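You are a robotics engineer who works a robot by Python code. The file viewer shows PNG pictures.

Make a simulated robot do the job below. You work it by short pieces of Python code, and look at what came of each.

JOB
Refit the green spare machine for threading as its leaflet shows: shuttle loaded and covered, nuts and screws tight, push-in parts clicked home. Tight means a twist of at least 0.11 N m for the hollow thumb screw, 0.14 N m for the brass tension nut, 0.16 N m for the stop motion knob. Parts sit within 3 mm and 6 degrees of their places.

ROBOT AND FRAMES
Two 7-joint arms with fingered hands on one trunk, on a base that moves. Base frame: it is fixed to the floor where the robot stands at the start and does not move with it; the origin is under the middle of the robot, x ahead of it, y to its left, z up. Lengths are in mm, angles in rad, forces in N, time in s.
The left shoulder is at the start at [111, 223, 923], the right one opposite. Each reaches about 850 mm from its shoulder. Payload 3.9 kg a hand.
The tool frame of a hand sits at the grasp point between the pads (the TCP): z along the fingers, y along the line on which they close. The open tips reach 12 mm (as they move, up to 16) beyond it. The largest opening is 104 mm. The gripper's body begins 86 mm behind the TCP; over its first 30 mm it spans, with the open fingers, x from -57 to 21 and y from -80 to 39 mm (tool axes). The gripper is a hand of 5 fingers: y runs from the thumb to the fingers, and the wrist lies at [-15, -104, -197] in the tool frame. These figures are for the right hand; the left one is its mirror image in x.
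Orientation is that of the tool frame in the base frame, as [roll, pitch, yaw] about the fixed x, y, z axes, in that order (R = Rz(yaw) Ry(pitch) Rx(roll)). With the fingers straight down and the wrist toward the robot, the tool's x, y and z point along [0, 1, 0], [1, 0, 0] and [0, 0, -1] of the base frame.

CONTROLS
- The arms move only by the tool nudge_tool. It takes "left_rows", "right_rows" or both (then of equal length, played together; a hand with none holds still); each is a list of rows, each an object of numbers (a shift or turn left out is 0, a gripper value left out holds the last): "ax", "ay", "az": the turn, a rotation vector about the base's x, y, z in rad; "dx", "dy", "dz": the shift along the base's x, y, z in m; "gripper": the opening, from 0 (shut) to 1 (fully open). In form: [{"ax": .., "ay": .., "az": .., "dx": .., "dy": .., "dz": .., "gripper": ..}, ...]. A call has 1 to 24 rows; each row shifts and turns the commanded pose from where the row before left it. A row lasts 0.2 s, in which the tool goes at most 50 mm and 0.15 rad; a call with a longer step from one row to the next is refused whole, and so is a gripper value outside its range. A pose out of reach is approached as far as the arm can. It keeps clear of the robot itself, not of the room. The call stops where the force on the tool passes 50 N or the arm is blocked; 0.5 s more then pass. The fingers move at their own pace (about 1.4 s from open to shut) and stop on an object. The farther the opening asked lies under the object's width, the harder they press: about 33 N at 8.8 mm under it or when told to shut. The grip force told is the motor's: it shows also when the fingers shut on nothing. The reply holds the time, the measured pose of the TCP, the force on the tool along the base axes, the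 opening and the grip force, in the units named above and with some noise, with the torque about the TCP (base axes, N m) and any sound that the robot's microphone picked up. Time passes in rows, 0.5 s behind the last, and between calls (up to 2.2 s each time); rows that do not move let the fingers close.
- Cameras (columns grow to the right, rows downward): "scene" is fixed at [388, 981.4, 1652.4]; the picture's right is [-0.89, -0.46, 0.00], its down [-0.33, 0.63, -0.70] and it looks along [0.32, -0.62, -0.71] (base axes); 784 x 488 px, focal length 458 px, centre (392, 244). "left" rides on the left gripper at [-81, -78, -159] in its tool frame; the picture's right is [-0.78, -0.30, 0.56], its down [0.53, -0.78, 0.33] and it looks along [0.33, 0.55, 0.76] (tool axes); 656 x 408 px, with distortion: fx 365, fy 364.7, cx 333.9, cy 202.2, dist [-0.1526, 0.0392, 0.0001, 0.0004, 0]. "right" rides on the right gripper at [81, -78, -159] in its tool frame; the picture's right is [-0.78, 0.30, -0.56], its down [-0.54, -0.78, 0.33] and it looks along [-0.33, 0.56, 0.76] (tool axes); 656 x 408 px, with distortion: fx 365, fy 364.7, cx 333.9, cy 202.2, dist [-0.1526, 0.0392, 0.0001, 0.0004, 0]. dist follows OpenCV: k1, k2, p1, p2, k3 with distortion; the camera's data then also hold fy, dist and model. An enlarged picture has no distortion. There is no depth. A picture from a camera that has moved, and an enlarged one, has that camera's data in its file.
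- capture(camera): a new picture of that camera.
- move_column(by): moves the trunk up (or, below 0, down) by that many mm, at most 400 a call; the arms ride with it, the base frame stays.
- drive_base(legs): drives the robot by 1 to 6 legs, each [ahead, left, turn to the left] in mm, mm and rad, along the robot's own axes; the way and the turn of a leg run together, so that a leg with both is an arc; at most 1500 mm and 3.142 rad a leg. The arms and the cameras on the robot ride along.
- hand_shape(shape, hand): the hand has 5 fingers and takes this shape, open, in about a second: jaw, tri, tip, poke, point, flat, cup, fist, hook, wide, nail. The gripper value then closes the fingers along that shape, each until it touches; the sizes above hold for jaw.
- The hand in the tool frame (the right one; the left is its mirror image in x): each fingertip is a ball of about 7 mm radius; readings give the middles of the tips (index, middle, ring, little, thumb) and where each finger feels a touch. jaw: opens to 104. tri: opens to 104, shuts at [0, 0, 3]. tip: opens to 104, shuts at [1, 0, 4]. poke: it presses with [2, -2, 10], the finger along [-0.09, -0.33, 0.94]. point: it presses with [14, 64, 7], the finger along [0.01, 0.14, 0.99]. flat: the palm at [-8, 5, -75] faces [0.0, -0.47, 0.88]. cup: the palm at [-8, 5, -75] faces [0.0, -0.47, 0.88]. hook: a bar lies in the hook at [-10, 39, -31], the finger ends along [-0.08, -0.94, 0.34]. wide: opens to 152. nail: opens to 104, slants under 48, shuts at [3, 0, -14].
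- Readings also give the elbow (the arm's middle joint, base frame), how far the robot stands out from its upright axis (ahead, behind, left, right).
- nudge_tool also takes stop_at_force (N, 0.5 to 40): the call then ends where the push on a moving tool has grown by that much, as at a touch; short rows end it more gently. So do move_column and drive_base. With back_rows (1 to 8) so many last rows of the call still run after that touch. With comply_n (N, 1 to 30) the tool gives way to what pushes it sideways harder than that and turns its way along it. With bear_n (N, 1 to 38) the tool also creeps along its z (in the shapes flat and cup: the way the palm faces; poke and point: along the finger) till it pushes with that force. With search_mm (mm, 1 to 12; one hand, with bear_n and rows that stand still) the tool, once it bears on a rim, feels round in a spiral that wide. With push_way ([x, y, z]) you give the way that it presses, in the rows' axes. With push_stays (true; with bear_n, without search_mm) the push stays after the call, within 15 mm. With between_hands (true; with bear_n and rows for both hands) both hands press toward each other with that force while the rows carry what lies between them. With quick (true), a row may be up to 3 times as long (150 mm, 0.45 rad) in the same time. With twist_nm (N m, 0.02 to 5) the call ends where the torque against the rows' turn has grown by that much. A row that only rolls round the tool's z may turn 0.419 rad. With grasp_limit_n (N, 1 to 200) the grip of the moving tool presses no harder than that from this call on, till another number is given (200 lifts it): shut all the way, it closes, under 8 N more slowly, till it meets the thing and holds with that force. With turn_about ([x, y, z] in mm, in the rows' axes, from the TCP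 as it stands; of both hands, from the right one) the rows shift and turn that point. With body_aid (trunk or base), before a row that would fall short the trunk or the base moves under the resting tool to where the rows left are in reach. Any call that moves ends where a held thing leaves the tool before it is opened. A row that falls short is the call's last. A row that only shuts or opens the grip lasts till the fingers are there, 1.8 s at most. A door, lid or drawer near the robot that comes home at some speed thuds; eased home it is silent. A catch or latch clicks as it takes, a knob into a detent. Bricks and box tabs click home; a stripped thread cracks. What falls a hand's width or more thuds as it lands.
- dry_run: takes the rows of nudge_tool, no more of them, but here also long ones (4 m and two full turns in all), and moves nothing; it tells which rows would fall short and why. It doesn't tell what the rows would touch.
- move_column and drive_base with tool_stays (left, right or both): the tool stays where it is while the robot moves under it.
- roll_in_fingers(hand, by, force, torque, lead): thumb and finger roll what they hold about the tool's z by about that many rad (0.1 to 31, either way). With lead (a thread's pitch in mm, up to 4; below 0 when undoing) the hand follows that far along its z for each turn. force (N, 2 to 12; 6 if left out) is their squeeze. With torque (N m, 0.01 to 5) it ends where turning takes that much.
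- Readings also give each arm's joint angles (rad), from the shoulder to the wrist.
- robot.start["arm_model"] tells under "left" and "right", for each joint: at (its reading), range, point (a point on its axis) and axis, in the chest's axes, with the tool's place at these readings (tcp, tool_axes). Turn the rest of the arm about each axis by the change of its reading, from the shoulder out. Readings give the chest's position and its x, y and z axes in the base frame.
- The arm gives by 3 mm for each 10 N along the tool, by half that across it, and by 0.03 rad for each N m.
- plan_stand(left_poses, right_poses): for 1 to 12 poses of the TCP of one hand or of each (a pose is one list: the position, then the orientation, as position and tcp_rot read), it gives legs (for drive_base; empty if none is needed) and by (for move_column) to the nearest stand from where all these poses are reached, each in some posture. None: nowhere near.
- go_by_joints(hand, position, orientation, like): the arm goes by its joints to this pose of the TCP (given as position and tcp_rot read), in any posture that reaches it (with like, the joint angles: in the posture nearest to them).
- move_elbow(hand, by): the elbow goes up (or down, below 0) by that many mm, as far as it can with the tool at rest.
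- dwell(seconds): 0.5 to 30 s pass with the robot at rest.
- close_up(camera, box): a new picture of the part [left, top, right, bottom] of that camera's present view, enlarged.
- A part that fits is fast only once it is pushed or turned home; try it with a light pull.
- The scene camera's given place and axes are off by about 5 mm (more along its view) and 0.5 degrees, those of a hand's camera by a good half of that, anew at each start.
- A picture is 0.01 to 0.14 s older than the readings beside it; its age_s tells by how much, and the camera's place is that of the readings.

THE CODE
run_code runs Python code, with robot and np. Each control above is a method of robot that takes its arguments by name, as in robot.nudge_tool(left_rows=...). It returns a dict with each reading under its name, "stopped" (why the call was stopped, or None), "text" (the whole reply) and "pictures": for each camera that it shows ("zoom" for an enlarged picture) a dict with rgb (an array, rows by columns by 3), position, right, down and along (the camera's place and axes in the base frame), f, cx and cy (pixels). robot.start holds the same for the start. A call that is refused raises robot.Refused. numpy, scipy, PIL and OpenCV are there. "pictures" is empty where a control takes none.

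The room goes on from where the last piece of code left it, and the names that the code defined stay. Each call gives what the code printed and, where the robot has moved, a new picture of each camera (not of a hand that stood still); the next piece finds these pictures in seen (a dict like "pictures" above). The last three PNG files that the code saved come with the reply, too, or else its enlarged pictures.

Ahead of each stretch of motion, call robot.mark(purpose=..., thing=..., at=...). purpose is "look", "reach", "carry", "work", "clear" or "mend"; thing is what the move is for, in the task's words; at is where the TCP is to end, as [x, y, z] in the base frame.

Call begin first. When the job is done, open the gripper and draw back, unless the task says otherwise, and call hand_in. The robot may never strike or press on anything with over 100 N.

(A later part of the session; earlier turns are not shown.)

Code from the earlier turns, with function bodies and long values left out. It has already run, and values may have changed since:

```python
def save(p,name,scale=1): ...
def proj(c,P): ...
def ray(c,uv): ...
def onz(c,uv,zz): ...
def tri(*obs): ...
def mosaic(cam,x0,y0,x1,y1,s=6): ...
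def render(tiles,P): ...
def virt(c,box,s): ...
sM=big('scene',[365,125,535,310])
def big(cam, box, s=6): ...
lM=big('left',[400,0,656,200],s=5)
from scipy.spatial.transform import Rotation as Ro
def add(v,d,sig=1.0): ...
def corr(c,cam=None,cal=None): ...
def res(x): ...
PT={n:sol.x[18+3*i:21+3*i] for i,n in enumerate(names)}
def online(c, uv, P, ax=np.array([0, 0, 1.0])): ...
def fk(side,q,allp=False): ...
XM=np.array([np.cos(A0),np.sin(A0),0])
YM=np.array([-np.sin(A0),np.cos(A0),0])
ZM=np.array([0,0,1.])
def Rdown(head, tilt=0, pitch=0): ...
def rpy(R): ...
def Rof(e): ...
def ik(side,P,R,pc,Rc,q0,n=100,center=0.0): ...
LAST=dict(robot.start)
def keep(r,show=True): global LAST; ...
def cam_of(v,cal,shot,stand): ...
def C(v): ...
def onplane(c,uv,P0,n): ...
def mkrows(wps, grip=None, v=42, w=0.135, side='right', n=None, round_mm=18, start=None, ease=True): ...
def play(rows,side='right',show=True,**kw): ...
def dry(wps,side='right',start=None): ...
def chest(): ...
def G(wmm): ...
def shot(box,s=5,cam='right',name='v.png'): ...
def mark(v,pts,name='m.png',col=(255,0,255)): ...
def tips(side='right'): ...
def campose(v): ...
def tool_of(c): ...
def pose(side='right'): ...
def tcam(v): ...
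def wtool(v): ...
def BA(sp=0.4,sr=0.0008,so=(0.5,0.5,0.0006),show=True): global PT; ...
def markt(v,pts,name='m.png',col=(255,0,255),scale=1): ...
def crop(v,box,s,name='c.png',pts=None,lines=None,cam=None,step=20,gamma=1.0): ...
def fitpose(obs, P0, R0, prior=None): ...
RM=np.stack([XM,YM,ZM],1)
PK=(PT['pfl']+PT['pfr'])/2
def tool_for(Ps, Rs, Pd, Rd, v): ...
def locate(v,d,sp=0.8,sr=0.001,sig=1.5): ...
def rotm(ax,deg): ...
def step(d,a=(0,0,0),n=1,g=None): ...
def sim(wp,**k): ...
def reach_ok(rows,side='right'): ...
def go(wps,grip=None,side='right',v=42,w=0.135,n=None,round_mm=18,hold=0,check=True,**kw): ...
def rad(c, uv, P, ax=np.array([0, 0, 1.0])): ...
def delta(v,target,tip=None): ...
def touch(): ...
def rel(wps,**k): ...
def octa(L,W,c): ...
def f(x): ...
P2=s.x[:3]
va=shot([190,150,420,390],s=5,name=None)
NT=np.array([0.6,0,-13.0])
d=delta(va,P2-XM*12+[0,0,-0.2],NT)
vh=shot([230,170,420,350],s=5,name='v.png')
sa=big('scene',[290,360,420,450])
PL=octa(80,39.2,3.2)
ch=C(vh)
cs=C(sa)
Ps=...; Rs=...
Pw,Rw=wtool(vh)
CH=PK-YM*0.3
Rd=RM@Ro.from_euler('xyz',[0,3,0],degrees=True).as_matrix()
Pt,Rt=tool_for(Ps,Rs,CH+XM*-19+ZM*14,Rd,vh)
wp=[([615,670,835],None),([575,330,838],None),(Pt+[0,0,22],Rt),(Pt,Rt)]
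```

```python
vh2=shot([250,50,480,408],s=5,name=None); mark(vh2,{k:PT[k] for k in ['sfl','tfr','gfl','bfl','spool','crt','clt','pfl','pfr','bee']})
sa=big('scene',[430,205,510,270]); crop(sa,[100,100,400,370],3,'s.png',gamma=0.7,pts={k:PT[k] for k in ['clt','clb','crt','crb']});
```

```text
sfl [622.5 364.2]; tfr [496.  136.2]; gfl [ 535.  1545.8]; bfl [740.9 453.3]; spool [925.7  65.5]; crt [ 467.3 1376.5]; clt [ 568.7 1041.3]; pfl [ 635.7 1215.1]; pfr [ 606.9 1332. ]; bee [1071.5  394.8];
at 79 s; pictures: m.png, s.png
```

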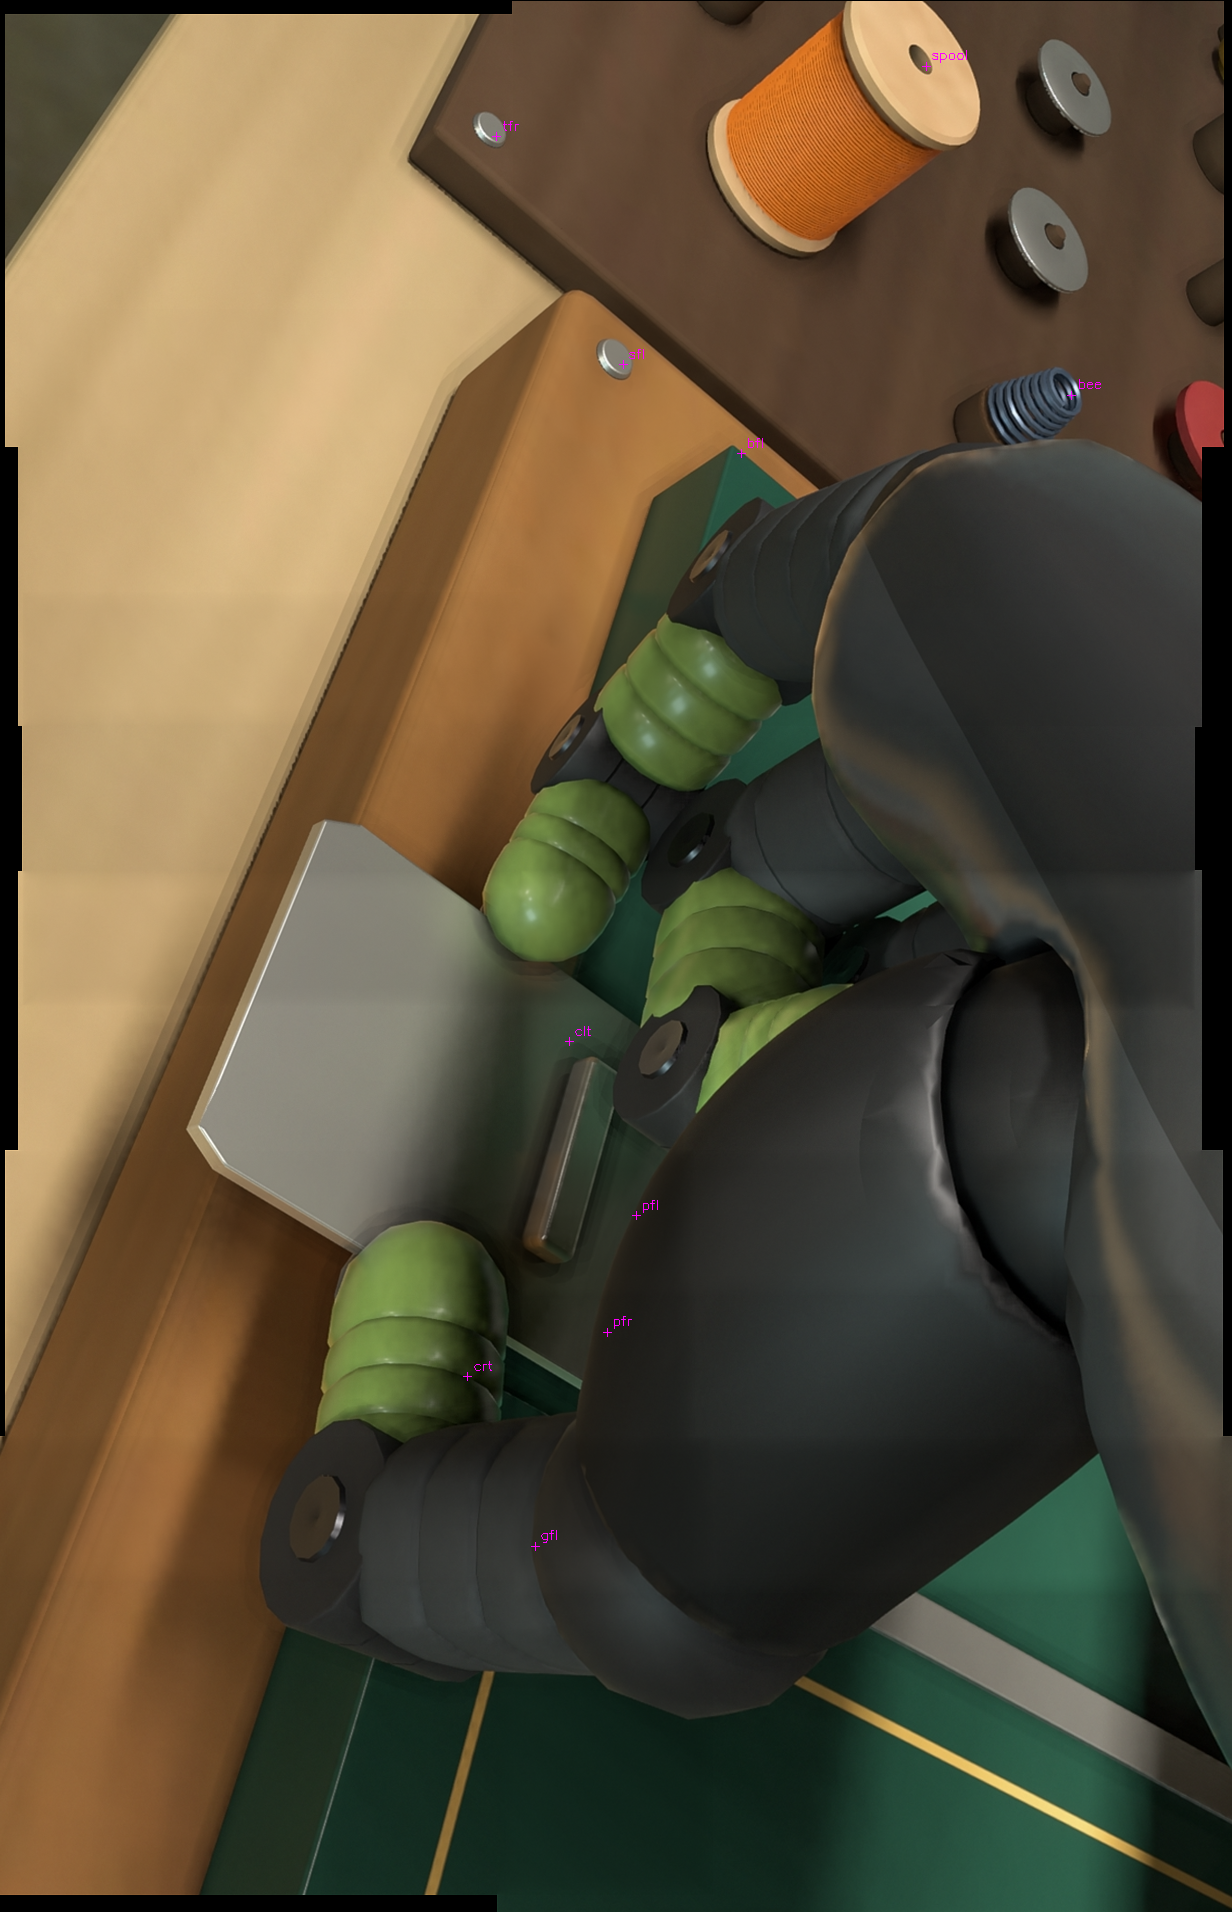

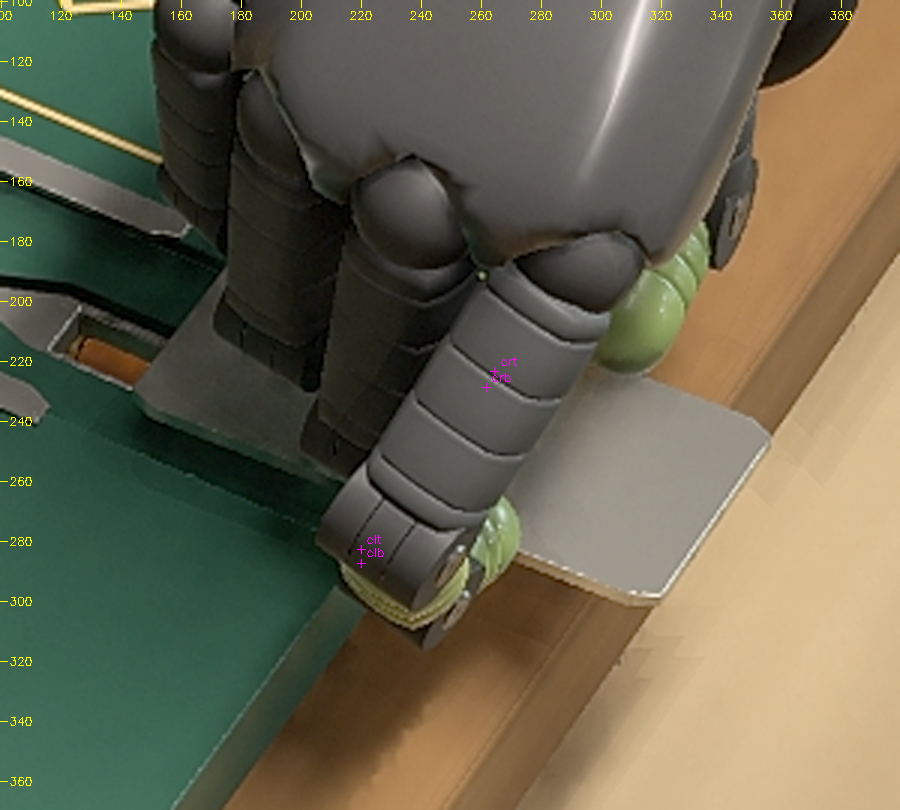

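```python
locate(vh2,dict(sfl=(616,357),tfr=(490,128),bfl=(733,446),spool=(920,59),bee=(1065,388),d1=(1057,235),d2=(1082,82),gfl=(522.7,1542.4)))
ch=C(vh2); cs=C(sa)
Ps,Rs=fitpose([(ch,PL['NL'],(324,821),2),(ch,PL['LN'],(363,826),2),(ch,PL['NR'],(198,1125),2),(ch,PL['RN'],(226,1164),2),(cs,PL['NL'],(320,297),1),(cs,PL['LN'],(307,296),1),(cs,PL['NR'],(356.5,245.5),1),(cs,PL['RN'],(350,237.5),1),(cs,PL['FL'],(143.5,228.5),1),(cs,PL['LF'],(149,237),1),(ch,(-1.7,-11.5,3),(543,1243),5),(ch,(-1.7,11.5,3),(586,1059),5)],CH+XM*-19+ZM*14,RM)
print((RM.T@(Ps-CH)).round(1),Ro.from_matrix(RM.T@Rs).as_euler('xyz',degrees=True).round(1),(RM.T@(Ps+Rs@np.array([40,0,-2.5])-CH)).round(1))
print('right wall',[(RM.T@(onz(ch,uv,812)-CH)).round(1) for uv in [(503,1389),(545,1413)]], 'rail',[(RM.T@(onz(ch,uv,813.3)-CH)).round(1) for uv in [(872,1627),(1230,1822),(918,1593),(1230,1768)]])
print('left wall',[(RM.T@(onz(cs,uv,812)-CH)).round(1) for uv in [(130,244),(200,274)]])
```

```text
shot [ 1.1297  0.6747  0.9542 -0.0007  0.0005 -0.0002] res px [-0.9  0.2 -1.   1.1  0.3  0.2  0.3 -0.4  1.7  1.3 -0.8 -0.8  0.3  0.1  0.6 -0.8]
res [ 1.  -0.8 -0.7 -0.1  0.7 -0.  -0.1  0.9 -0.6  1.   1.2  1.6  0.4 -0.8  0.   0.8  0.1  1.1  0.8 -1.2 -0.9  2.2  1.7 -0.6]
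[-19.8   0.5  14.2] [-0.6  3.8 -0.4] [20.   0.2  9. ]
right wall [array([-11.6, -19.6,   3. ]), array([ -5.7, -19.7,   3. ])] rail [array([ 44.3, -23.5,   4.3]), array([110.7, -23.6,   4.3]), array([ 50.7, -17.4,   4.3]), array([110.1, -17.4,   4.3])]
left wall [array([24.2, 20.8,  3. ]), array([-8.3, 20.4,  3. ])]
at 79 s; pictures: none, as the robot has not moved
```

```python
CH=PK+YM*0.05
r=play(step(XM*4-YM*0.15-ZM*5,a=-YM*np.radians(2)+ZM*np.radians(0.4)+XM*np.radians(0.5),n=2)+[{}]+step(-ZM*7.5,n=4),stop_at_force=2.5); touch()
vh2=shot([250,50,480,408],s=5,name=None); crop(vh2,[150,750,750,1500],1.3,'c2.png',gamma=0.6)
sa=big('scene',[430,205,510,270]); crop(sa,[100,160,400,370],3.5,'s.png',gamma=0.6);
```

```text
t 80.7 P [575.4, 187.4, 800.6] rot [3.135, 0.051, 3.042] F [-0.6, -0.3, 0.1] T [-0.05, 0.01, 0.0] w 32.2 g 5.1 | stop: None | ["right joints allow a turn about the tool's z of: [4.014, -6.283]"]
   tips [[1.8, 22.1, -13.8], [1.0, -23.0, -14.3]] touch [[0.2, 19.3, -9.2], None, None, None, [3.9, -20.4, -9.6]]
at 81 s; pictures: scene, right, c2.png, s.png
```

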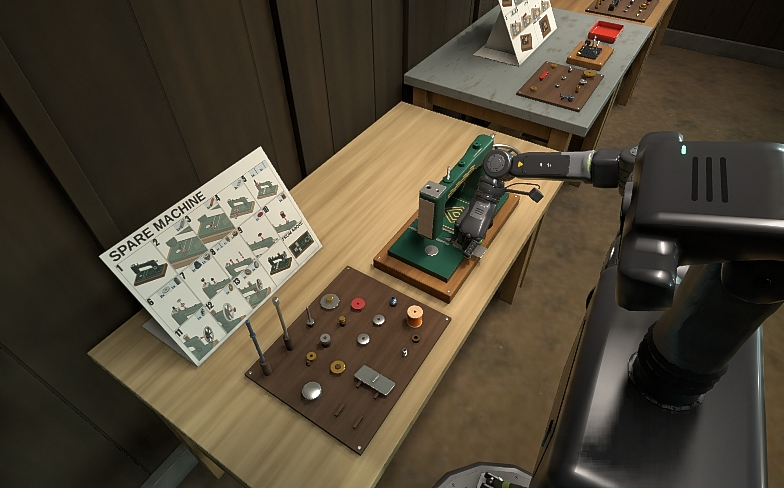

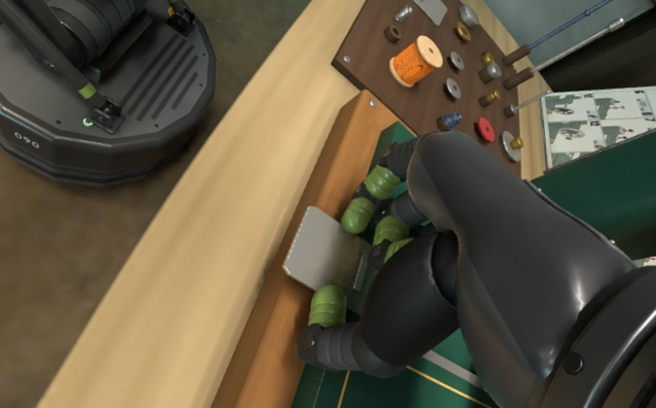

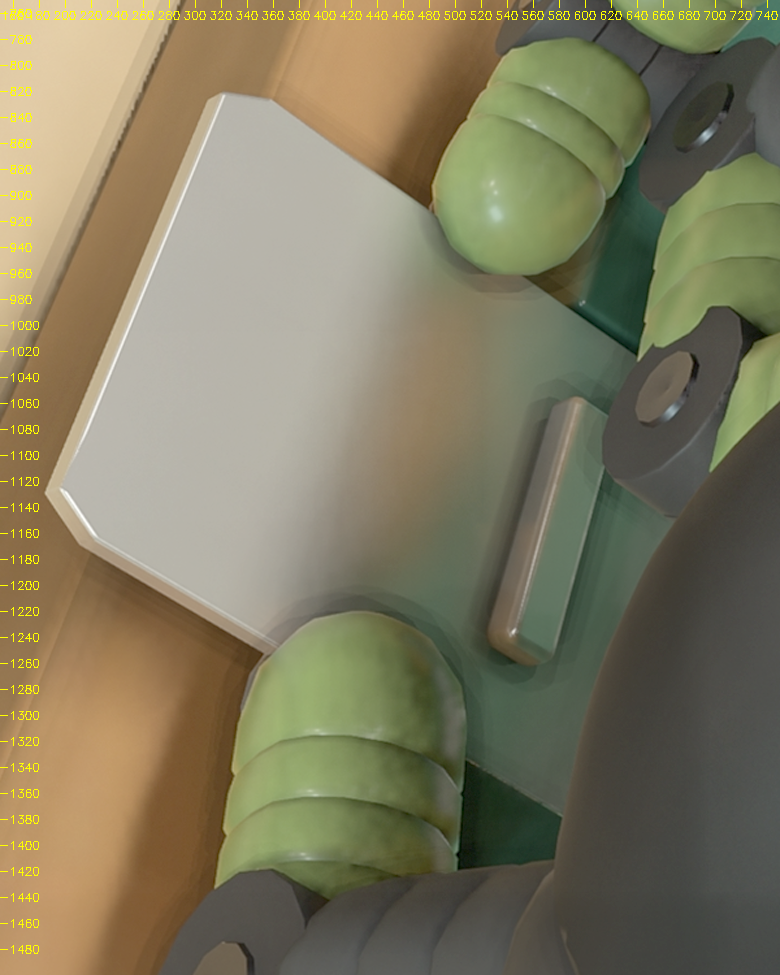

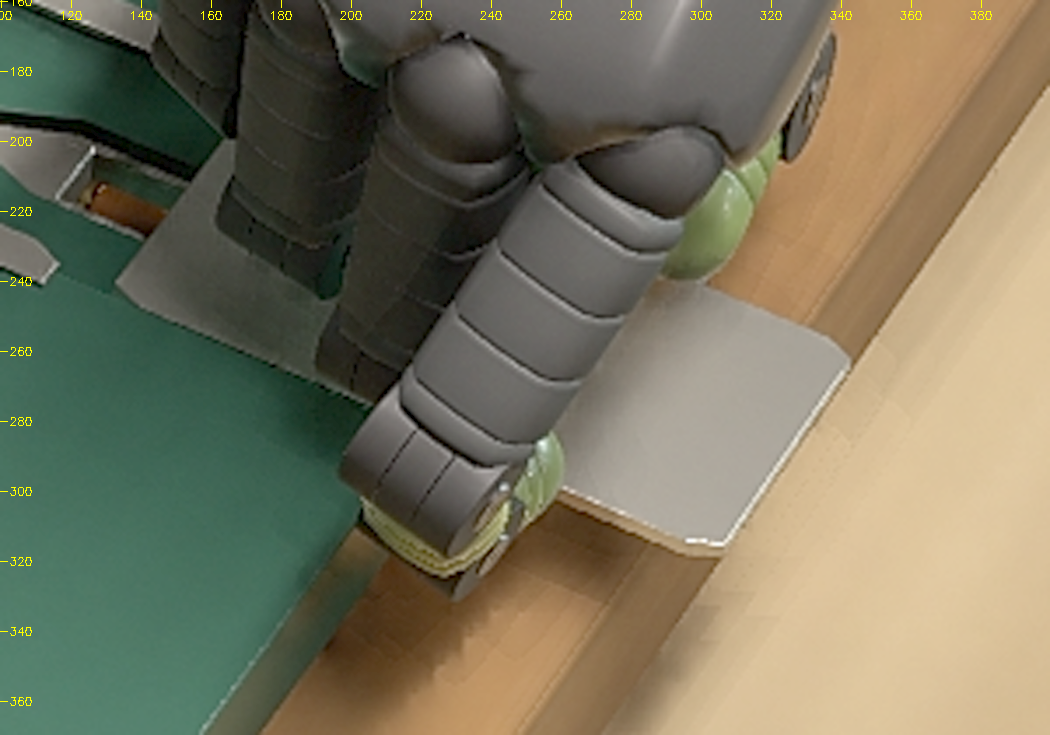

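```python
r=play(step(XM*4.5-ZM*0.8,n=3),stop_at_force=2.5); touch()
robot.mark(purpose='clear',thing='slide plate',at=[560,189,850])
r=play([{'gripper':G(50)},{},{}]+step(ZM*20-XM*4,n=2)); touch()
sa=big('scene',[430,205,510,270]); crop(sa,[60,160,400,370],3,'s.png',gamma=0.6);
csm=C(sM); cl=C(lM)
A=PT['stud']; print('arm under', [onplane(cl,uv,A-XM*16,XM).round(1) for uv in [(520,300),(700,180)]], 'head low',onplane(cl,(385,617),PT['hfr'],XM).round(1))
```

```text
t 81.8 P [578.5, 188.3, 801.0] rot [3.133, 0.059, 3.043] F [-1.0, 0.5, 1.0] T [0.0, 0.02, -0.04] w 32.4 g 4.7 | stop: None | ["right joints allow a turn about the tool's z of: [4.014, -6.283]"]
   tips [[1.8, 22.1, -13.8], [2.5, -24.1, -15.5]] touch [[0.1, 18.3, -8.9], None, None, None, [3.6, -20.0, -10.4]]
t 84.1 P [576.7, 189.7, 820.1] rot [3.131, 0.059, 3.043] F [0.4, 0.7, 0.8] T [0.03, -0.02, 0.01] w 50.3 g 0.0 | stop: None | ["right joints allow a turn about the tool's z of: [3.84, -4.887]"]
   tips [[0.8, 32.0, -12.3], [0.0, -32.6, -13.6]] touch None
arm under [array([651.2, 182.1, 944.3]), array([646.8, 136.6, 944.9])] head low [651.  242.8 867.6]
at 84 s; pictures: scene, right, s.png
```

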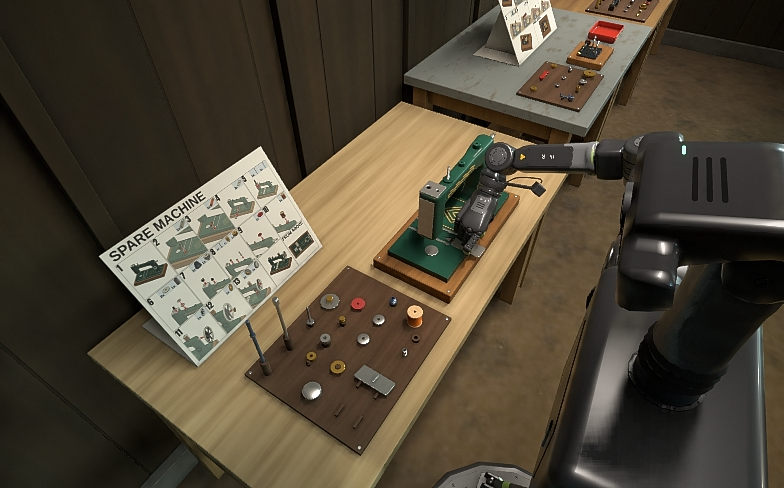

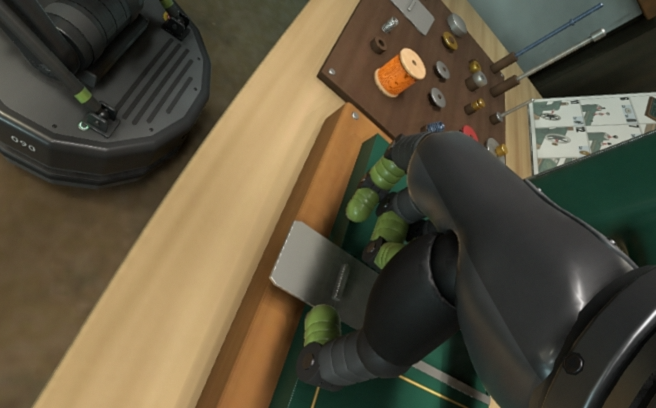

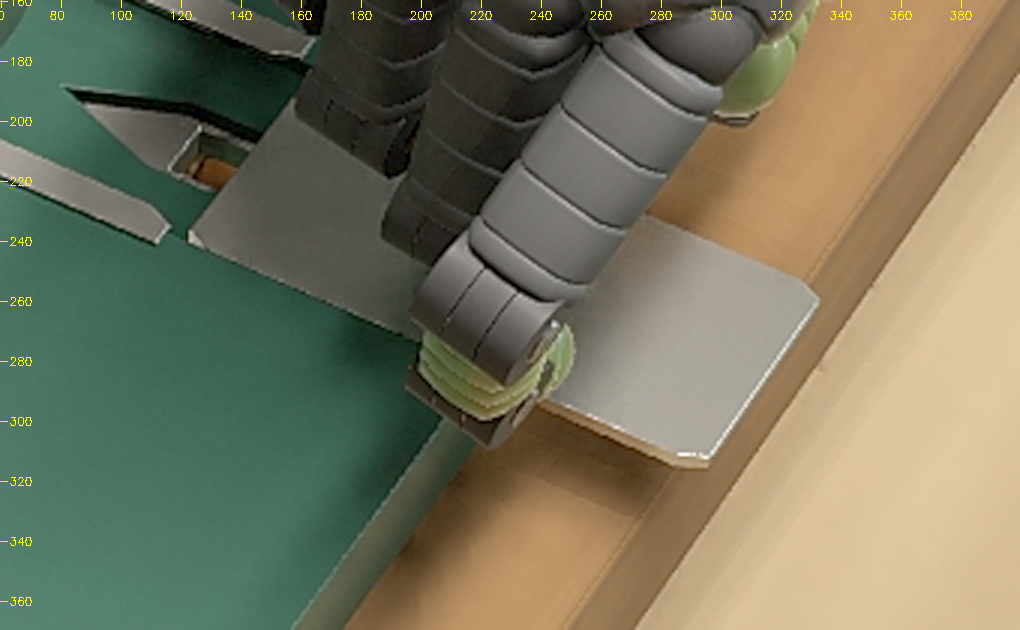

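```python
Rk=rotm(YM,-35)@Rdown(4.5); PKT=np.array([2,-2,10.])
robot.mark(purpose='reach',thing='slide plate',at=[578,189,822])
r=go([([570,189,842],Rdown(70,5)),([566,189,845],Rk)])
r=keep(robot.hand_shape(shape='poke',hand='right')); print(r['right_fingertips'])
```

```text
t 87.2 P [566.3, 187.9, 843.3] rot [2.541, 0.096, 1.622] F [0.4, -0.5, 0.7] T [-0.01, -0.01, -0.01] w 50.3 g 0.0 | stop: None | ["right joints allow a turn about the tool's z of: [0.0, 0.0]"]
  err [-1.3  0.1 -1.3] [0.006 0.004 0.005] q [1.84, 2.138, -2.424, 2.1, 1.658, 0.204, -0.628] elb [108.2, 157.4, 1101.9]
t 88.8 P [566.1, 187.7, 843.8] rot [2.541, 0.097, 1.622] F [-0.4, -0.1, -0.3] T [0.01, 0.02, -0.01] w 0.2 g 0.1 | stop: None | []
[[1.8, 5.8, 5.1], [-9.3, -2.2, -42.3], [-24.8, -7.5, -51.1], [-39.7, -8.6, -56.5], [11.0, 0.5, -38.3]]
at 89 s; pictures: scene, right
```

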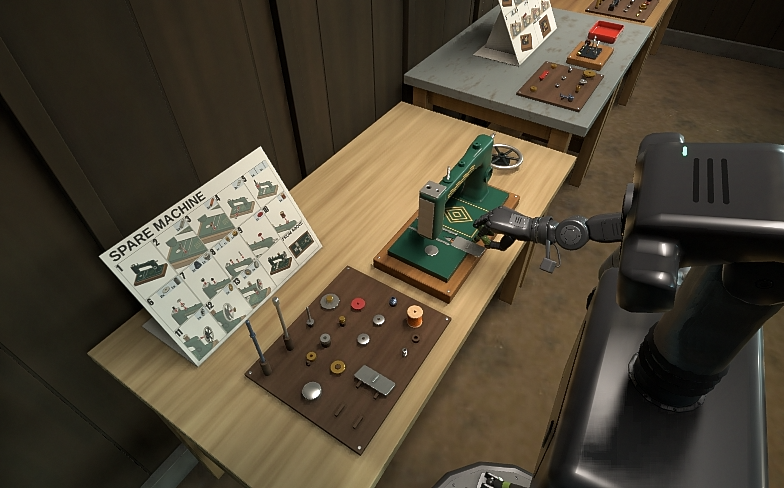

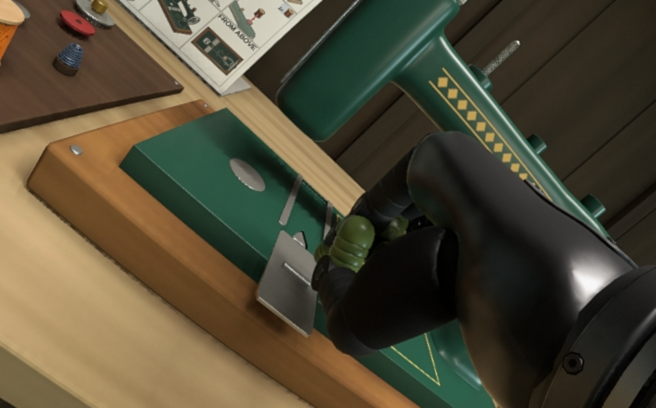

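```python
va=shot([200,150,450,400],s=5,name=None); mark(va,{**{k:PT[k] for k in ['sfl','gfl','bfl','crt','clt','crb','clb','ptip','npl','dl']},**tips()})
sa=big('scene',[410,195,510,270]); save(sa,'s.png',1.5)
```

```text
gfl [711.1 761.7]; crt [635. 770.]; clt [384.9 561.7]; crb [614.9 779.3]; clb [370.6 580.2]; ptip [563.8 410.7]; npl [282.  128.3]; dl [813.5 578.6]; ix [674.8 545.5]; mi [1031.   568.8]; ri [1215.5  686.1]; th [841.7 441.3];
at 89 s; pictures: m.png, s.png
```

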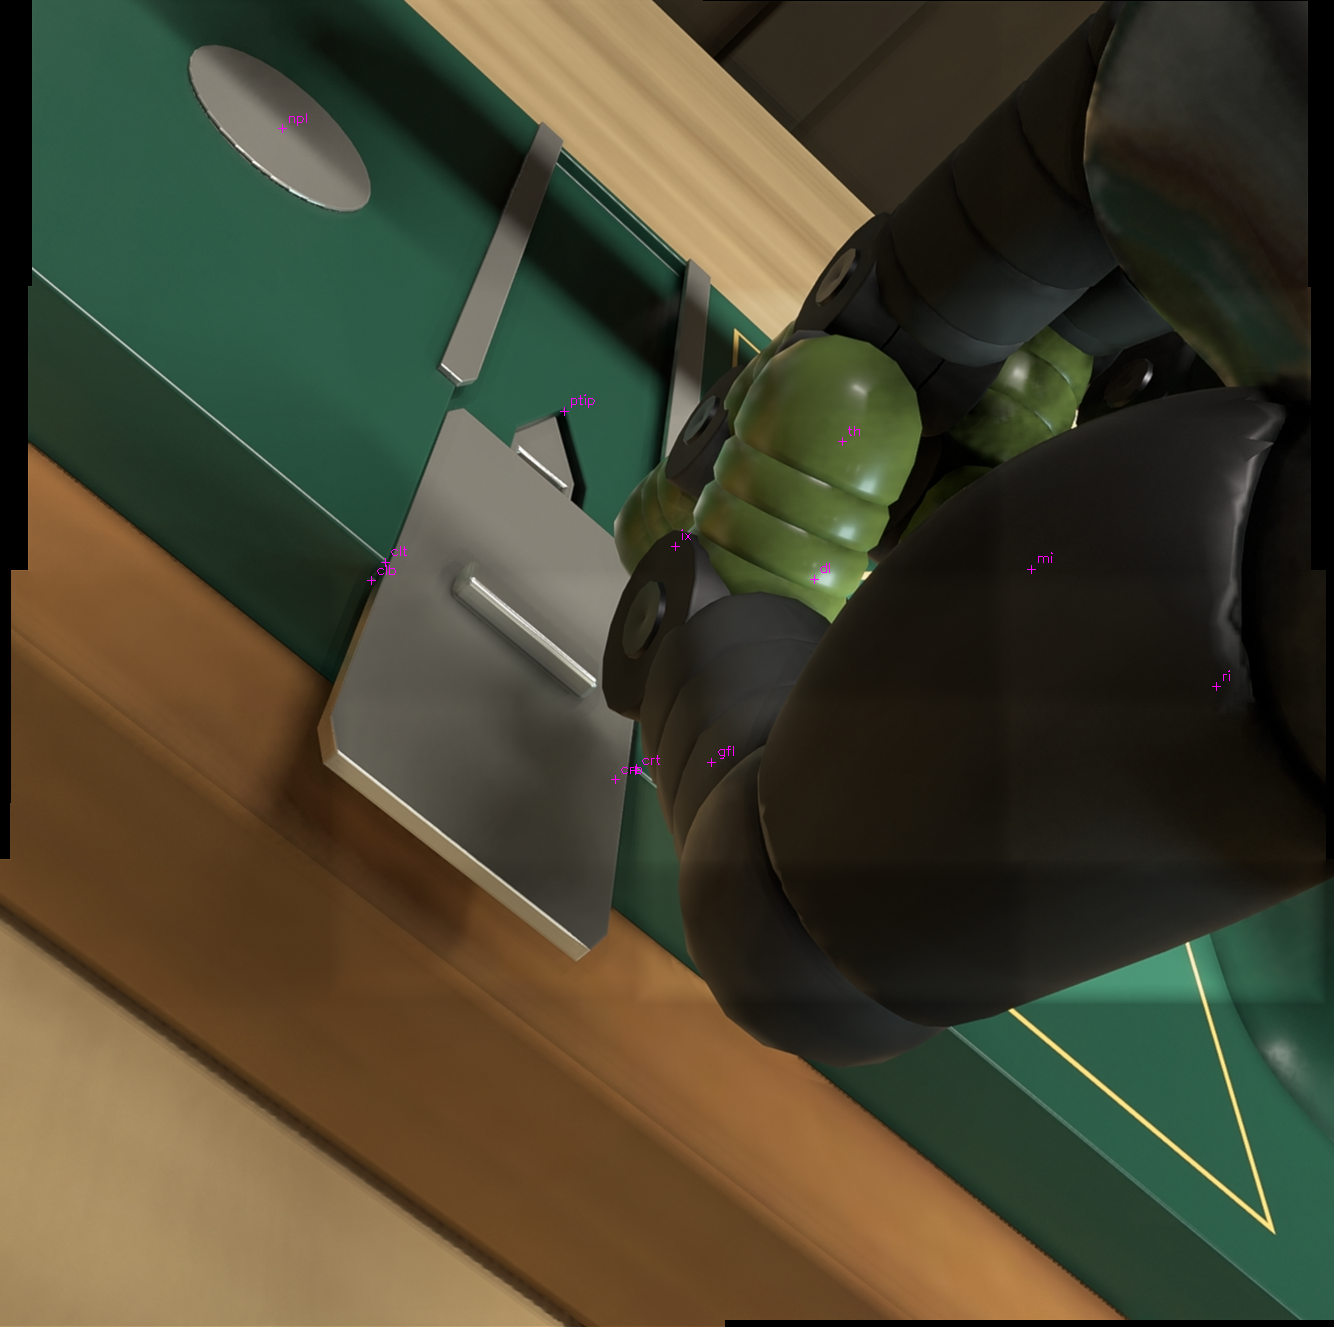

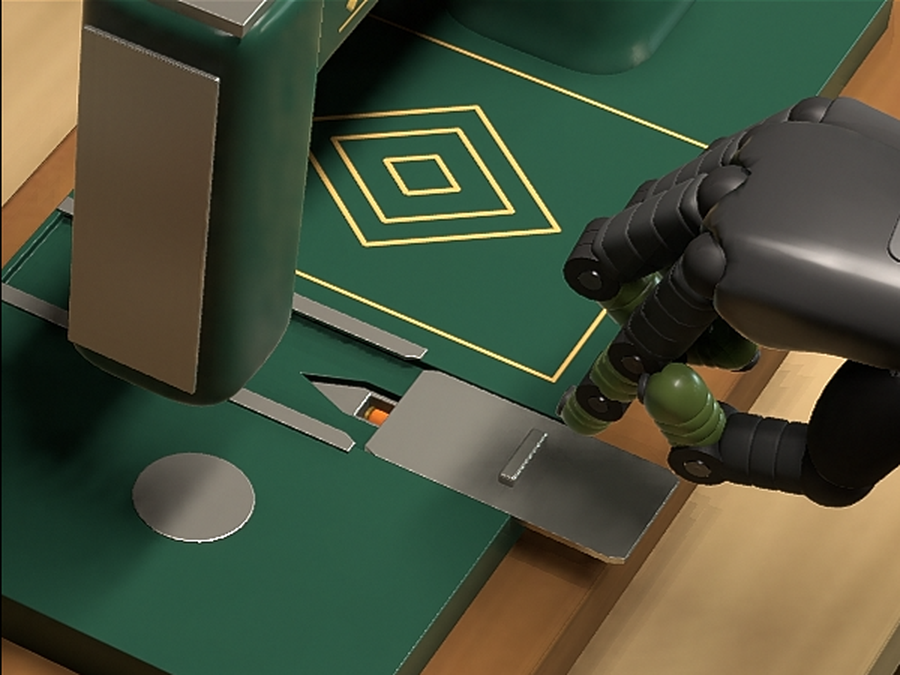

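```python
locate(va,dict(npl=(281,128),clt=(386,561),crt=(636,769),ptip=(562,411),gfr=(1274,1231)))
ca=C(va); cs=C(sa); Pw,Rw=wtool(va)
Tp,e=tri((ca,(643,618)),(cs,(697/1.5,467/1.5))); print('thumb IP',(Rw.T@(Tp-Pw)).round(1),e)
IXP=np.array([1.8,5.5,5.0]); print('heights',Tp[2]-(Pw+Rw@IXP)[2])
Mp=onplane(cs,(590/1.5,280/1.5),Pw+Rw[:,0]*-2,Rw[:,0]); print('mid PIP',(Rw.T@(Mp-Pw)).round(1))
print('rib',[(RM.T@(onz(ca,uv,CH[2]+5.5)-CH)).round(1) for uv in [(470,578),(596,685)]],'rear',[(RM.T@(onz(ca,uv,CH[2]+2.5)-CH)).round(1) for uv in [(339,751),(590,948)]])
```

```text
shot [-0.1103  0.1542  0.2012  0.0001  0.0003  0.0007] res px [ 0.7 -0.3 -0.8  0.2 -0.3  0.5  1.9 -0.8 -1.1  0.3]
thumb IP [ 16.4 -16.7 -21.9] [0.8 0.8]
heights 8.217753597233354
mid PIP [ -2.   37.4 -30.7]
rib [array([-12.1,   9.9,   5.5]), array([-12.5, -11.1,   5.5])] rear [array([-50.7,  16.8,   2.5]), array([-50.6, -18. ,   2.5])]
at 89 s; pictures: none, as the robot has not moved
```

```python
robot.mark(purpose='work',thing='slide plate',at=[697,178,822])
d=delta(va,CH+XM*-22+ZM*10.8-YM*0.5,IXP); P,R=pose(); print(d)
Rk2=rotm(YM,3)@R; p0=P+d+R@IXP
rows=mkrows([(p0-Rk2@IXP+ZM*5,Rk2),(p0-Rk2@IXP,Rk2)],v=12,round_mm=2)+step(XM*8-ZM*1.6,n=2)+step(XM*16-ZM*0.6,n=4)
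r=play(rows,stop_at_force=5); touch()
sa=big('scene',[410,195,510,270]); save(sa,'s.png',1.5)
```

```text
[  6.56468643  -2.33205434 -23.0322464 ]
t 92.1 P [596.2, 183.7, 819.8] rot [2.588, 0.091, 1.629] F [-1.0, -0.3, 3.5] T [0.01, 0.02, 0.01] w 0.2 g 0.0 | stop: None | ["right joints allow a turn about the tool's z of: [0.873, -4.538]"]
   tips [[1.7, -0.3, 2.7], [5.6, -2.8, -41.0]] touch [[2.3, -2.4, 7.5], None, None, None, None]
at 92 s; pictures: scene, right, s.png
```

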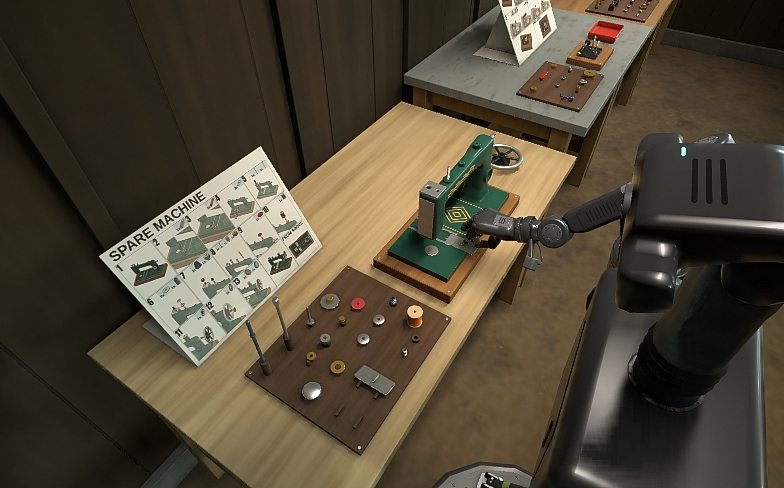

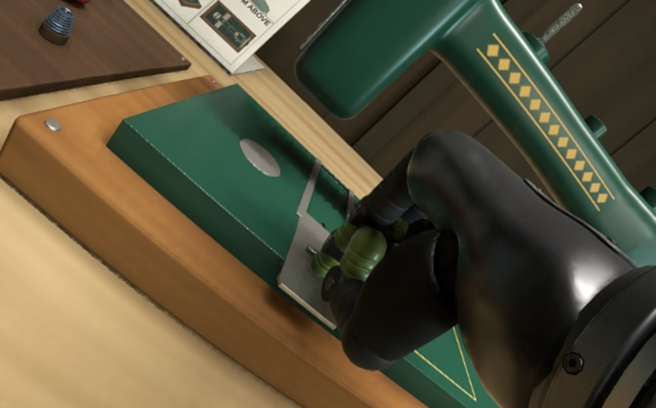

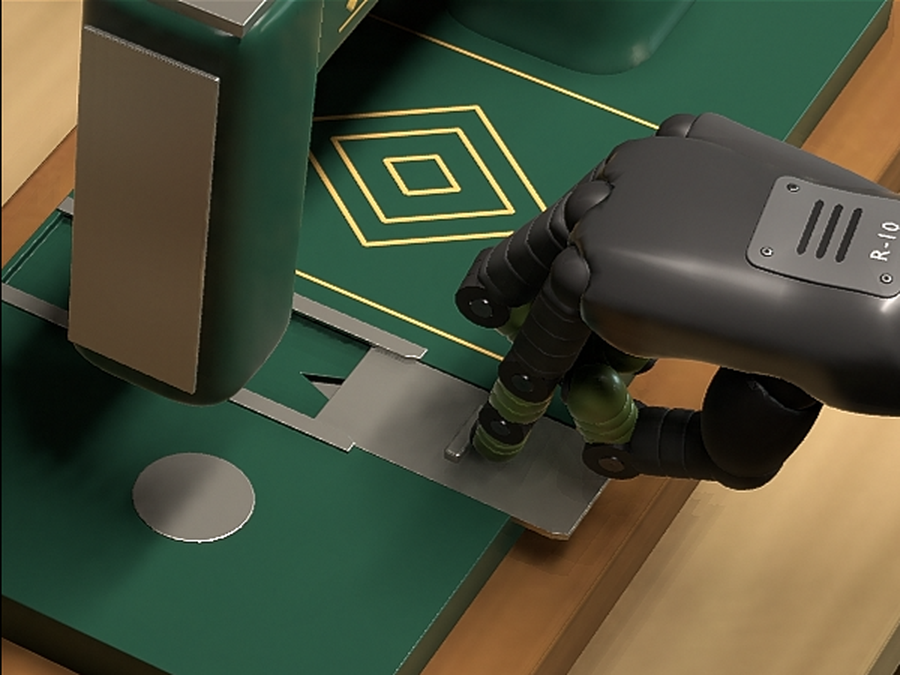

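```python
r=play(step(XM*8+ZM*0.7)+step(XM*104,n=13),stop_at_force=4.5); touch()
va=shot([200,130,420,330],s=5,name='v.png')
sa=big('scene',[400,185,500,260]); save(sa,'s.png',1.5)
```

```text
t 96.5 P [684.2, 175.9, 820.6] rot [2.589, 0.09, 1.625] F [0.7, 1.0, 0.7] T [-0.02, 0.01, -0.01] w 0.2 g 0.0 | stop: stopped in row 12 (right hand): the force on the tool changed by as much as was asked; the commanded pose now lies on the row's line, as far along as the tool got | ["right joints allow a turn about the tool's z of: [0.698, -0.175]", "stopped in row 12 (right hand): the force on the tool changed by as much as was asked; the commanded pose now lies on the row's line, as far along as the tool got"]
   tips [[2.8, -1.1, 1.5], [5.6, -2.8, -41.0]] touch [[3.5, -3.5, 7.1], None, None, None, None]
at 96 s; pictures: scene, right, v.png, s.png
```

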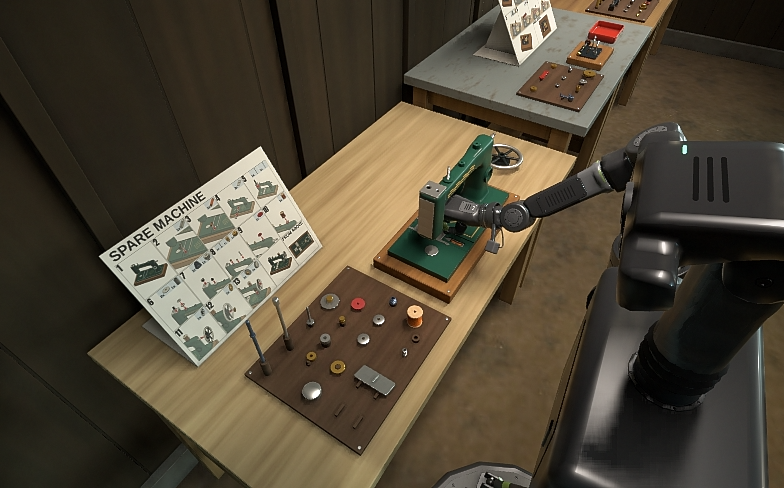

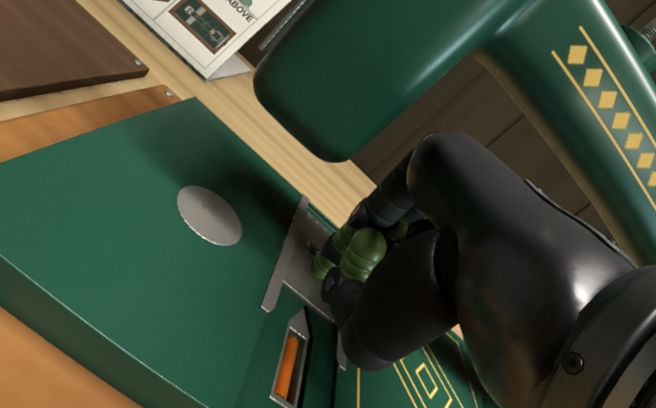

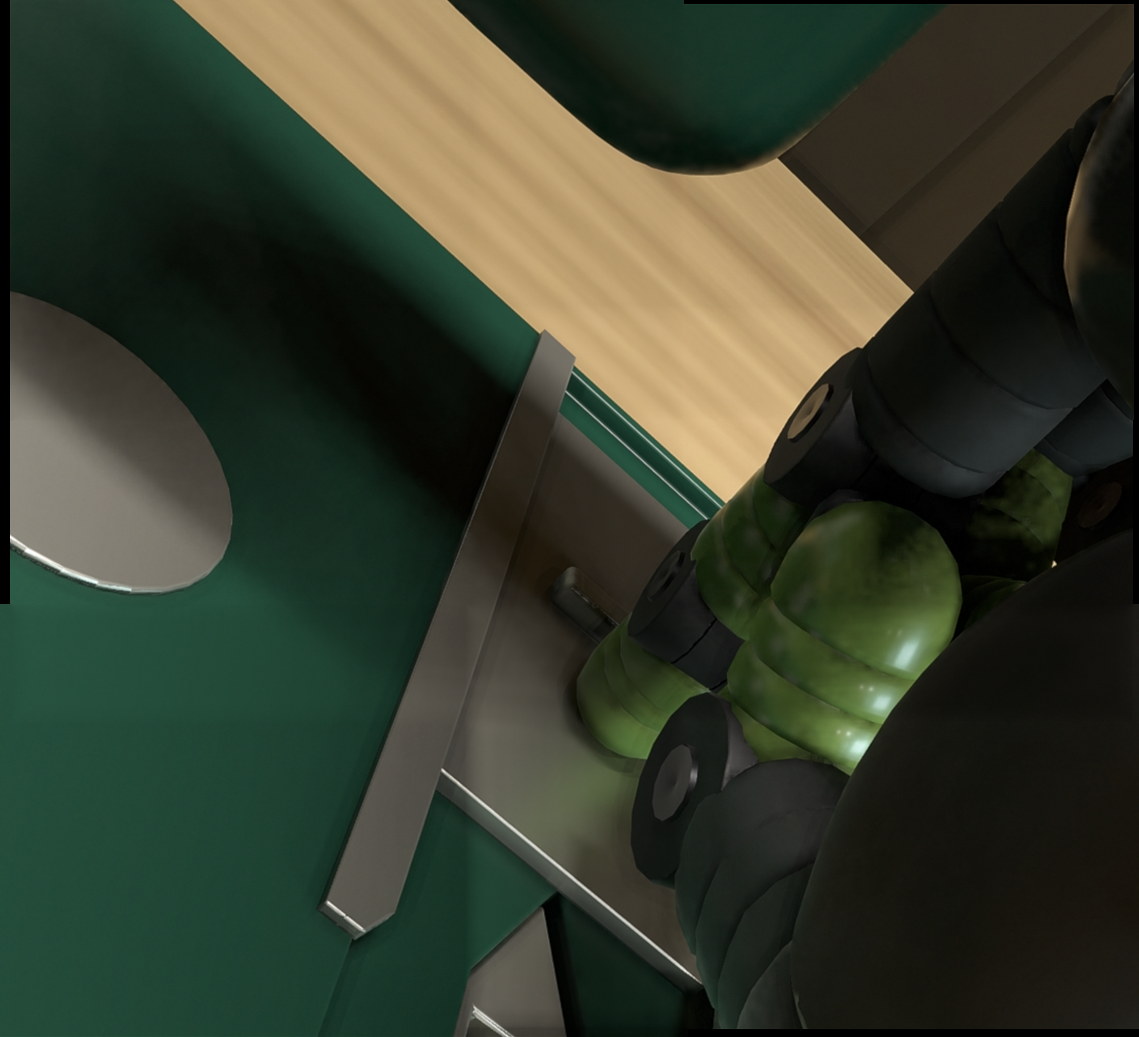

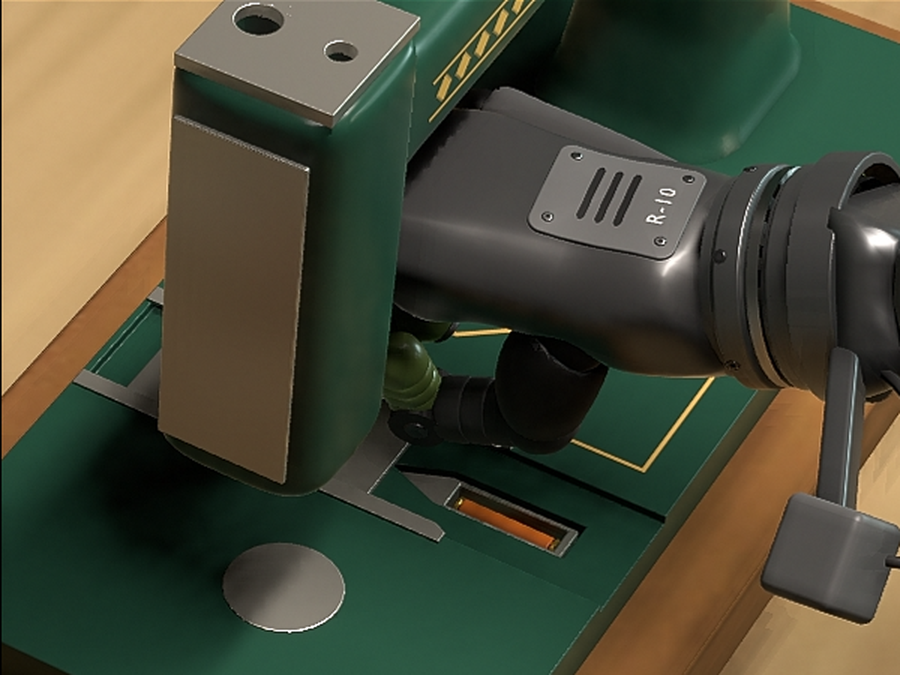

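```python
def pm(c,uv,h): return (RM.T@(onz(c,uv,CH[2]+h)-CH)).round(1)
locate(va,dict(ptip=(556,892)))
ca=C(va); print('lead',pm(ca,(560,414),2.5),pm(ca,(688,527),2.5),'stop',pm(ca,(570,392),3),pm(ca,(573,373),3),pm(ca,(570,392),0),'rear',pm(ca,(443,771),2.5),pm(ca,(700,985),2.5))
r=play(step(XM*13,n=6),stop_at_force=6); touch()
va=shot([200,130,420,330],s=5,name='v.png')
sa=big('scene',[400,185,500,260]); save(sa,'s.png',1.5)
```

```text
shot [ 0.5742  0.0607  0.027  -0.      0.0002 -0.    ] res px [0.2 0. ]
lead [137.7  16.6   2.5] [138.3  -7.1   2.5] stop [144.4  16.5   3. ] [150.2  17.    3. ] [151.6  15.    0. ] rear [57.9 16.5  2.5] [ 57.6 -16.9   2.5]
t 98.2 P [698.4, 173.9, 820.4] rot [2.589, 0.09, 1.627] F [-1.5, -0.2, 0.1] T [0.01, 0.02, 0.02] w 0.2 g 0.0 | stop: None | ["right joints allow a turn about the tool's z of: [0.698, -0.175]"]
   tips [[2.0, 1.4, 2.2], [5.6, -2.8, -41.0]] touch [[2.7, 0.5, 9.1], None, None, None, None]
at 98 s; pictures: scene, right, v.png, s.png
```

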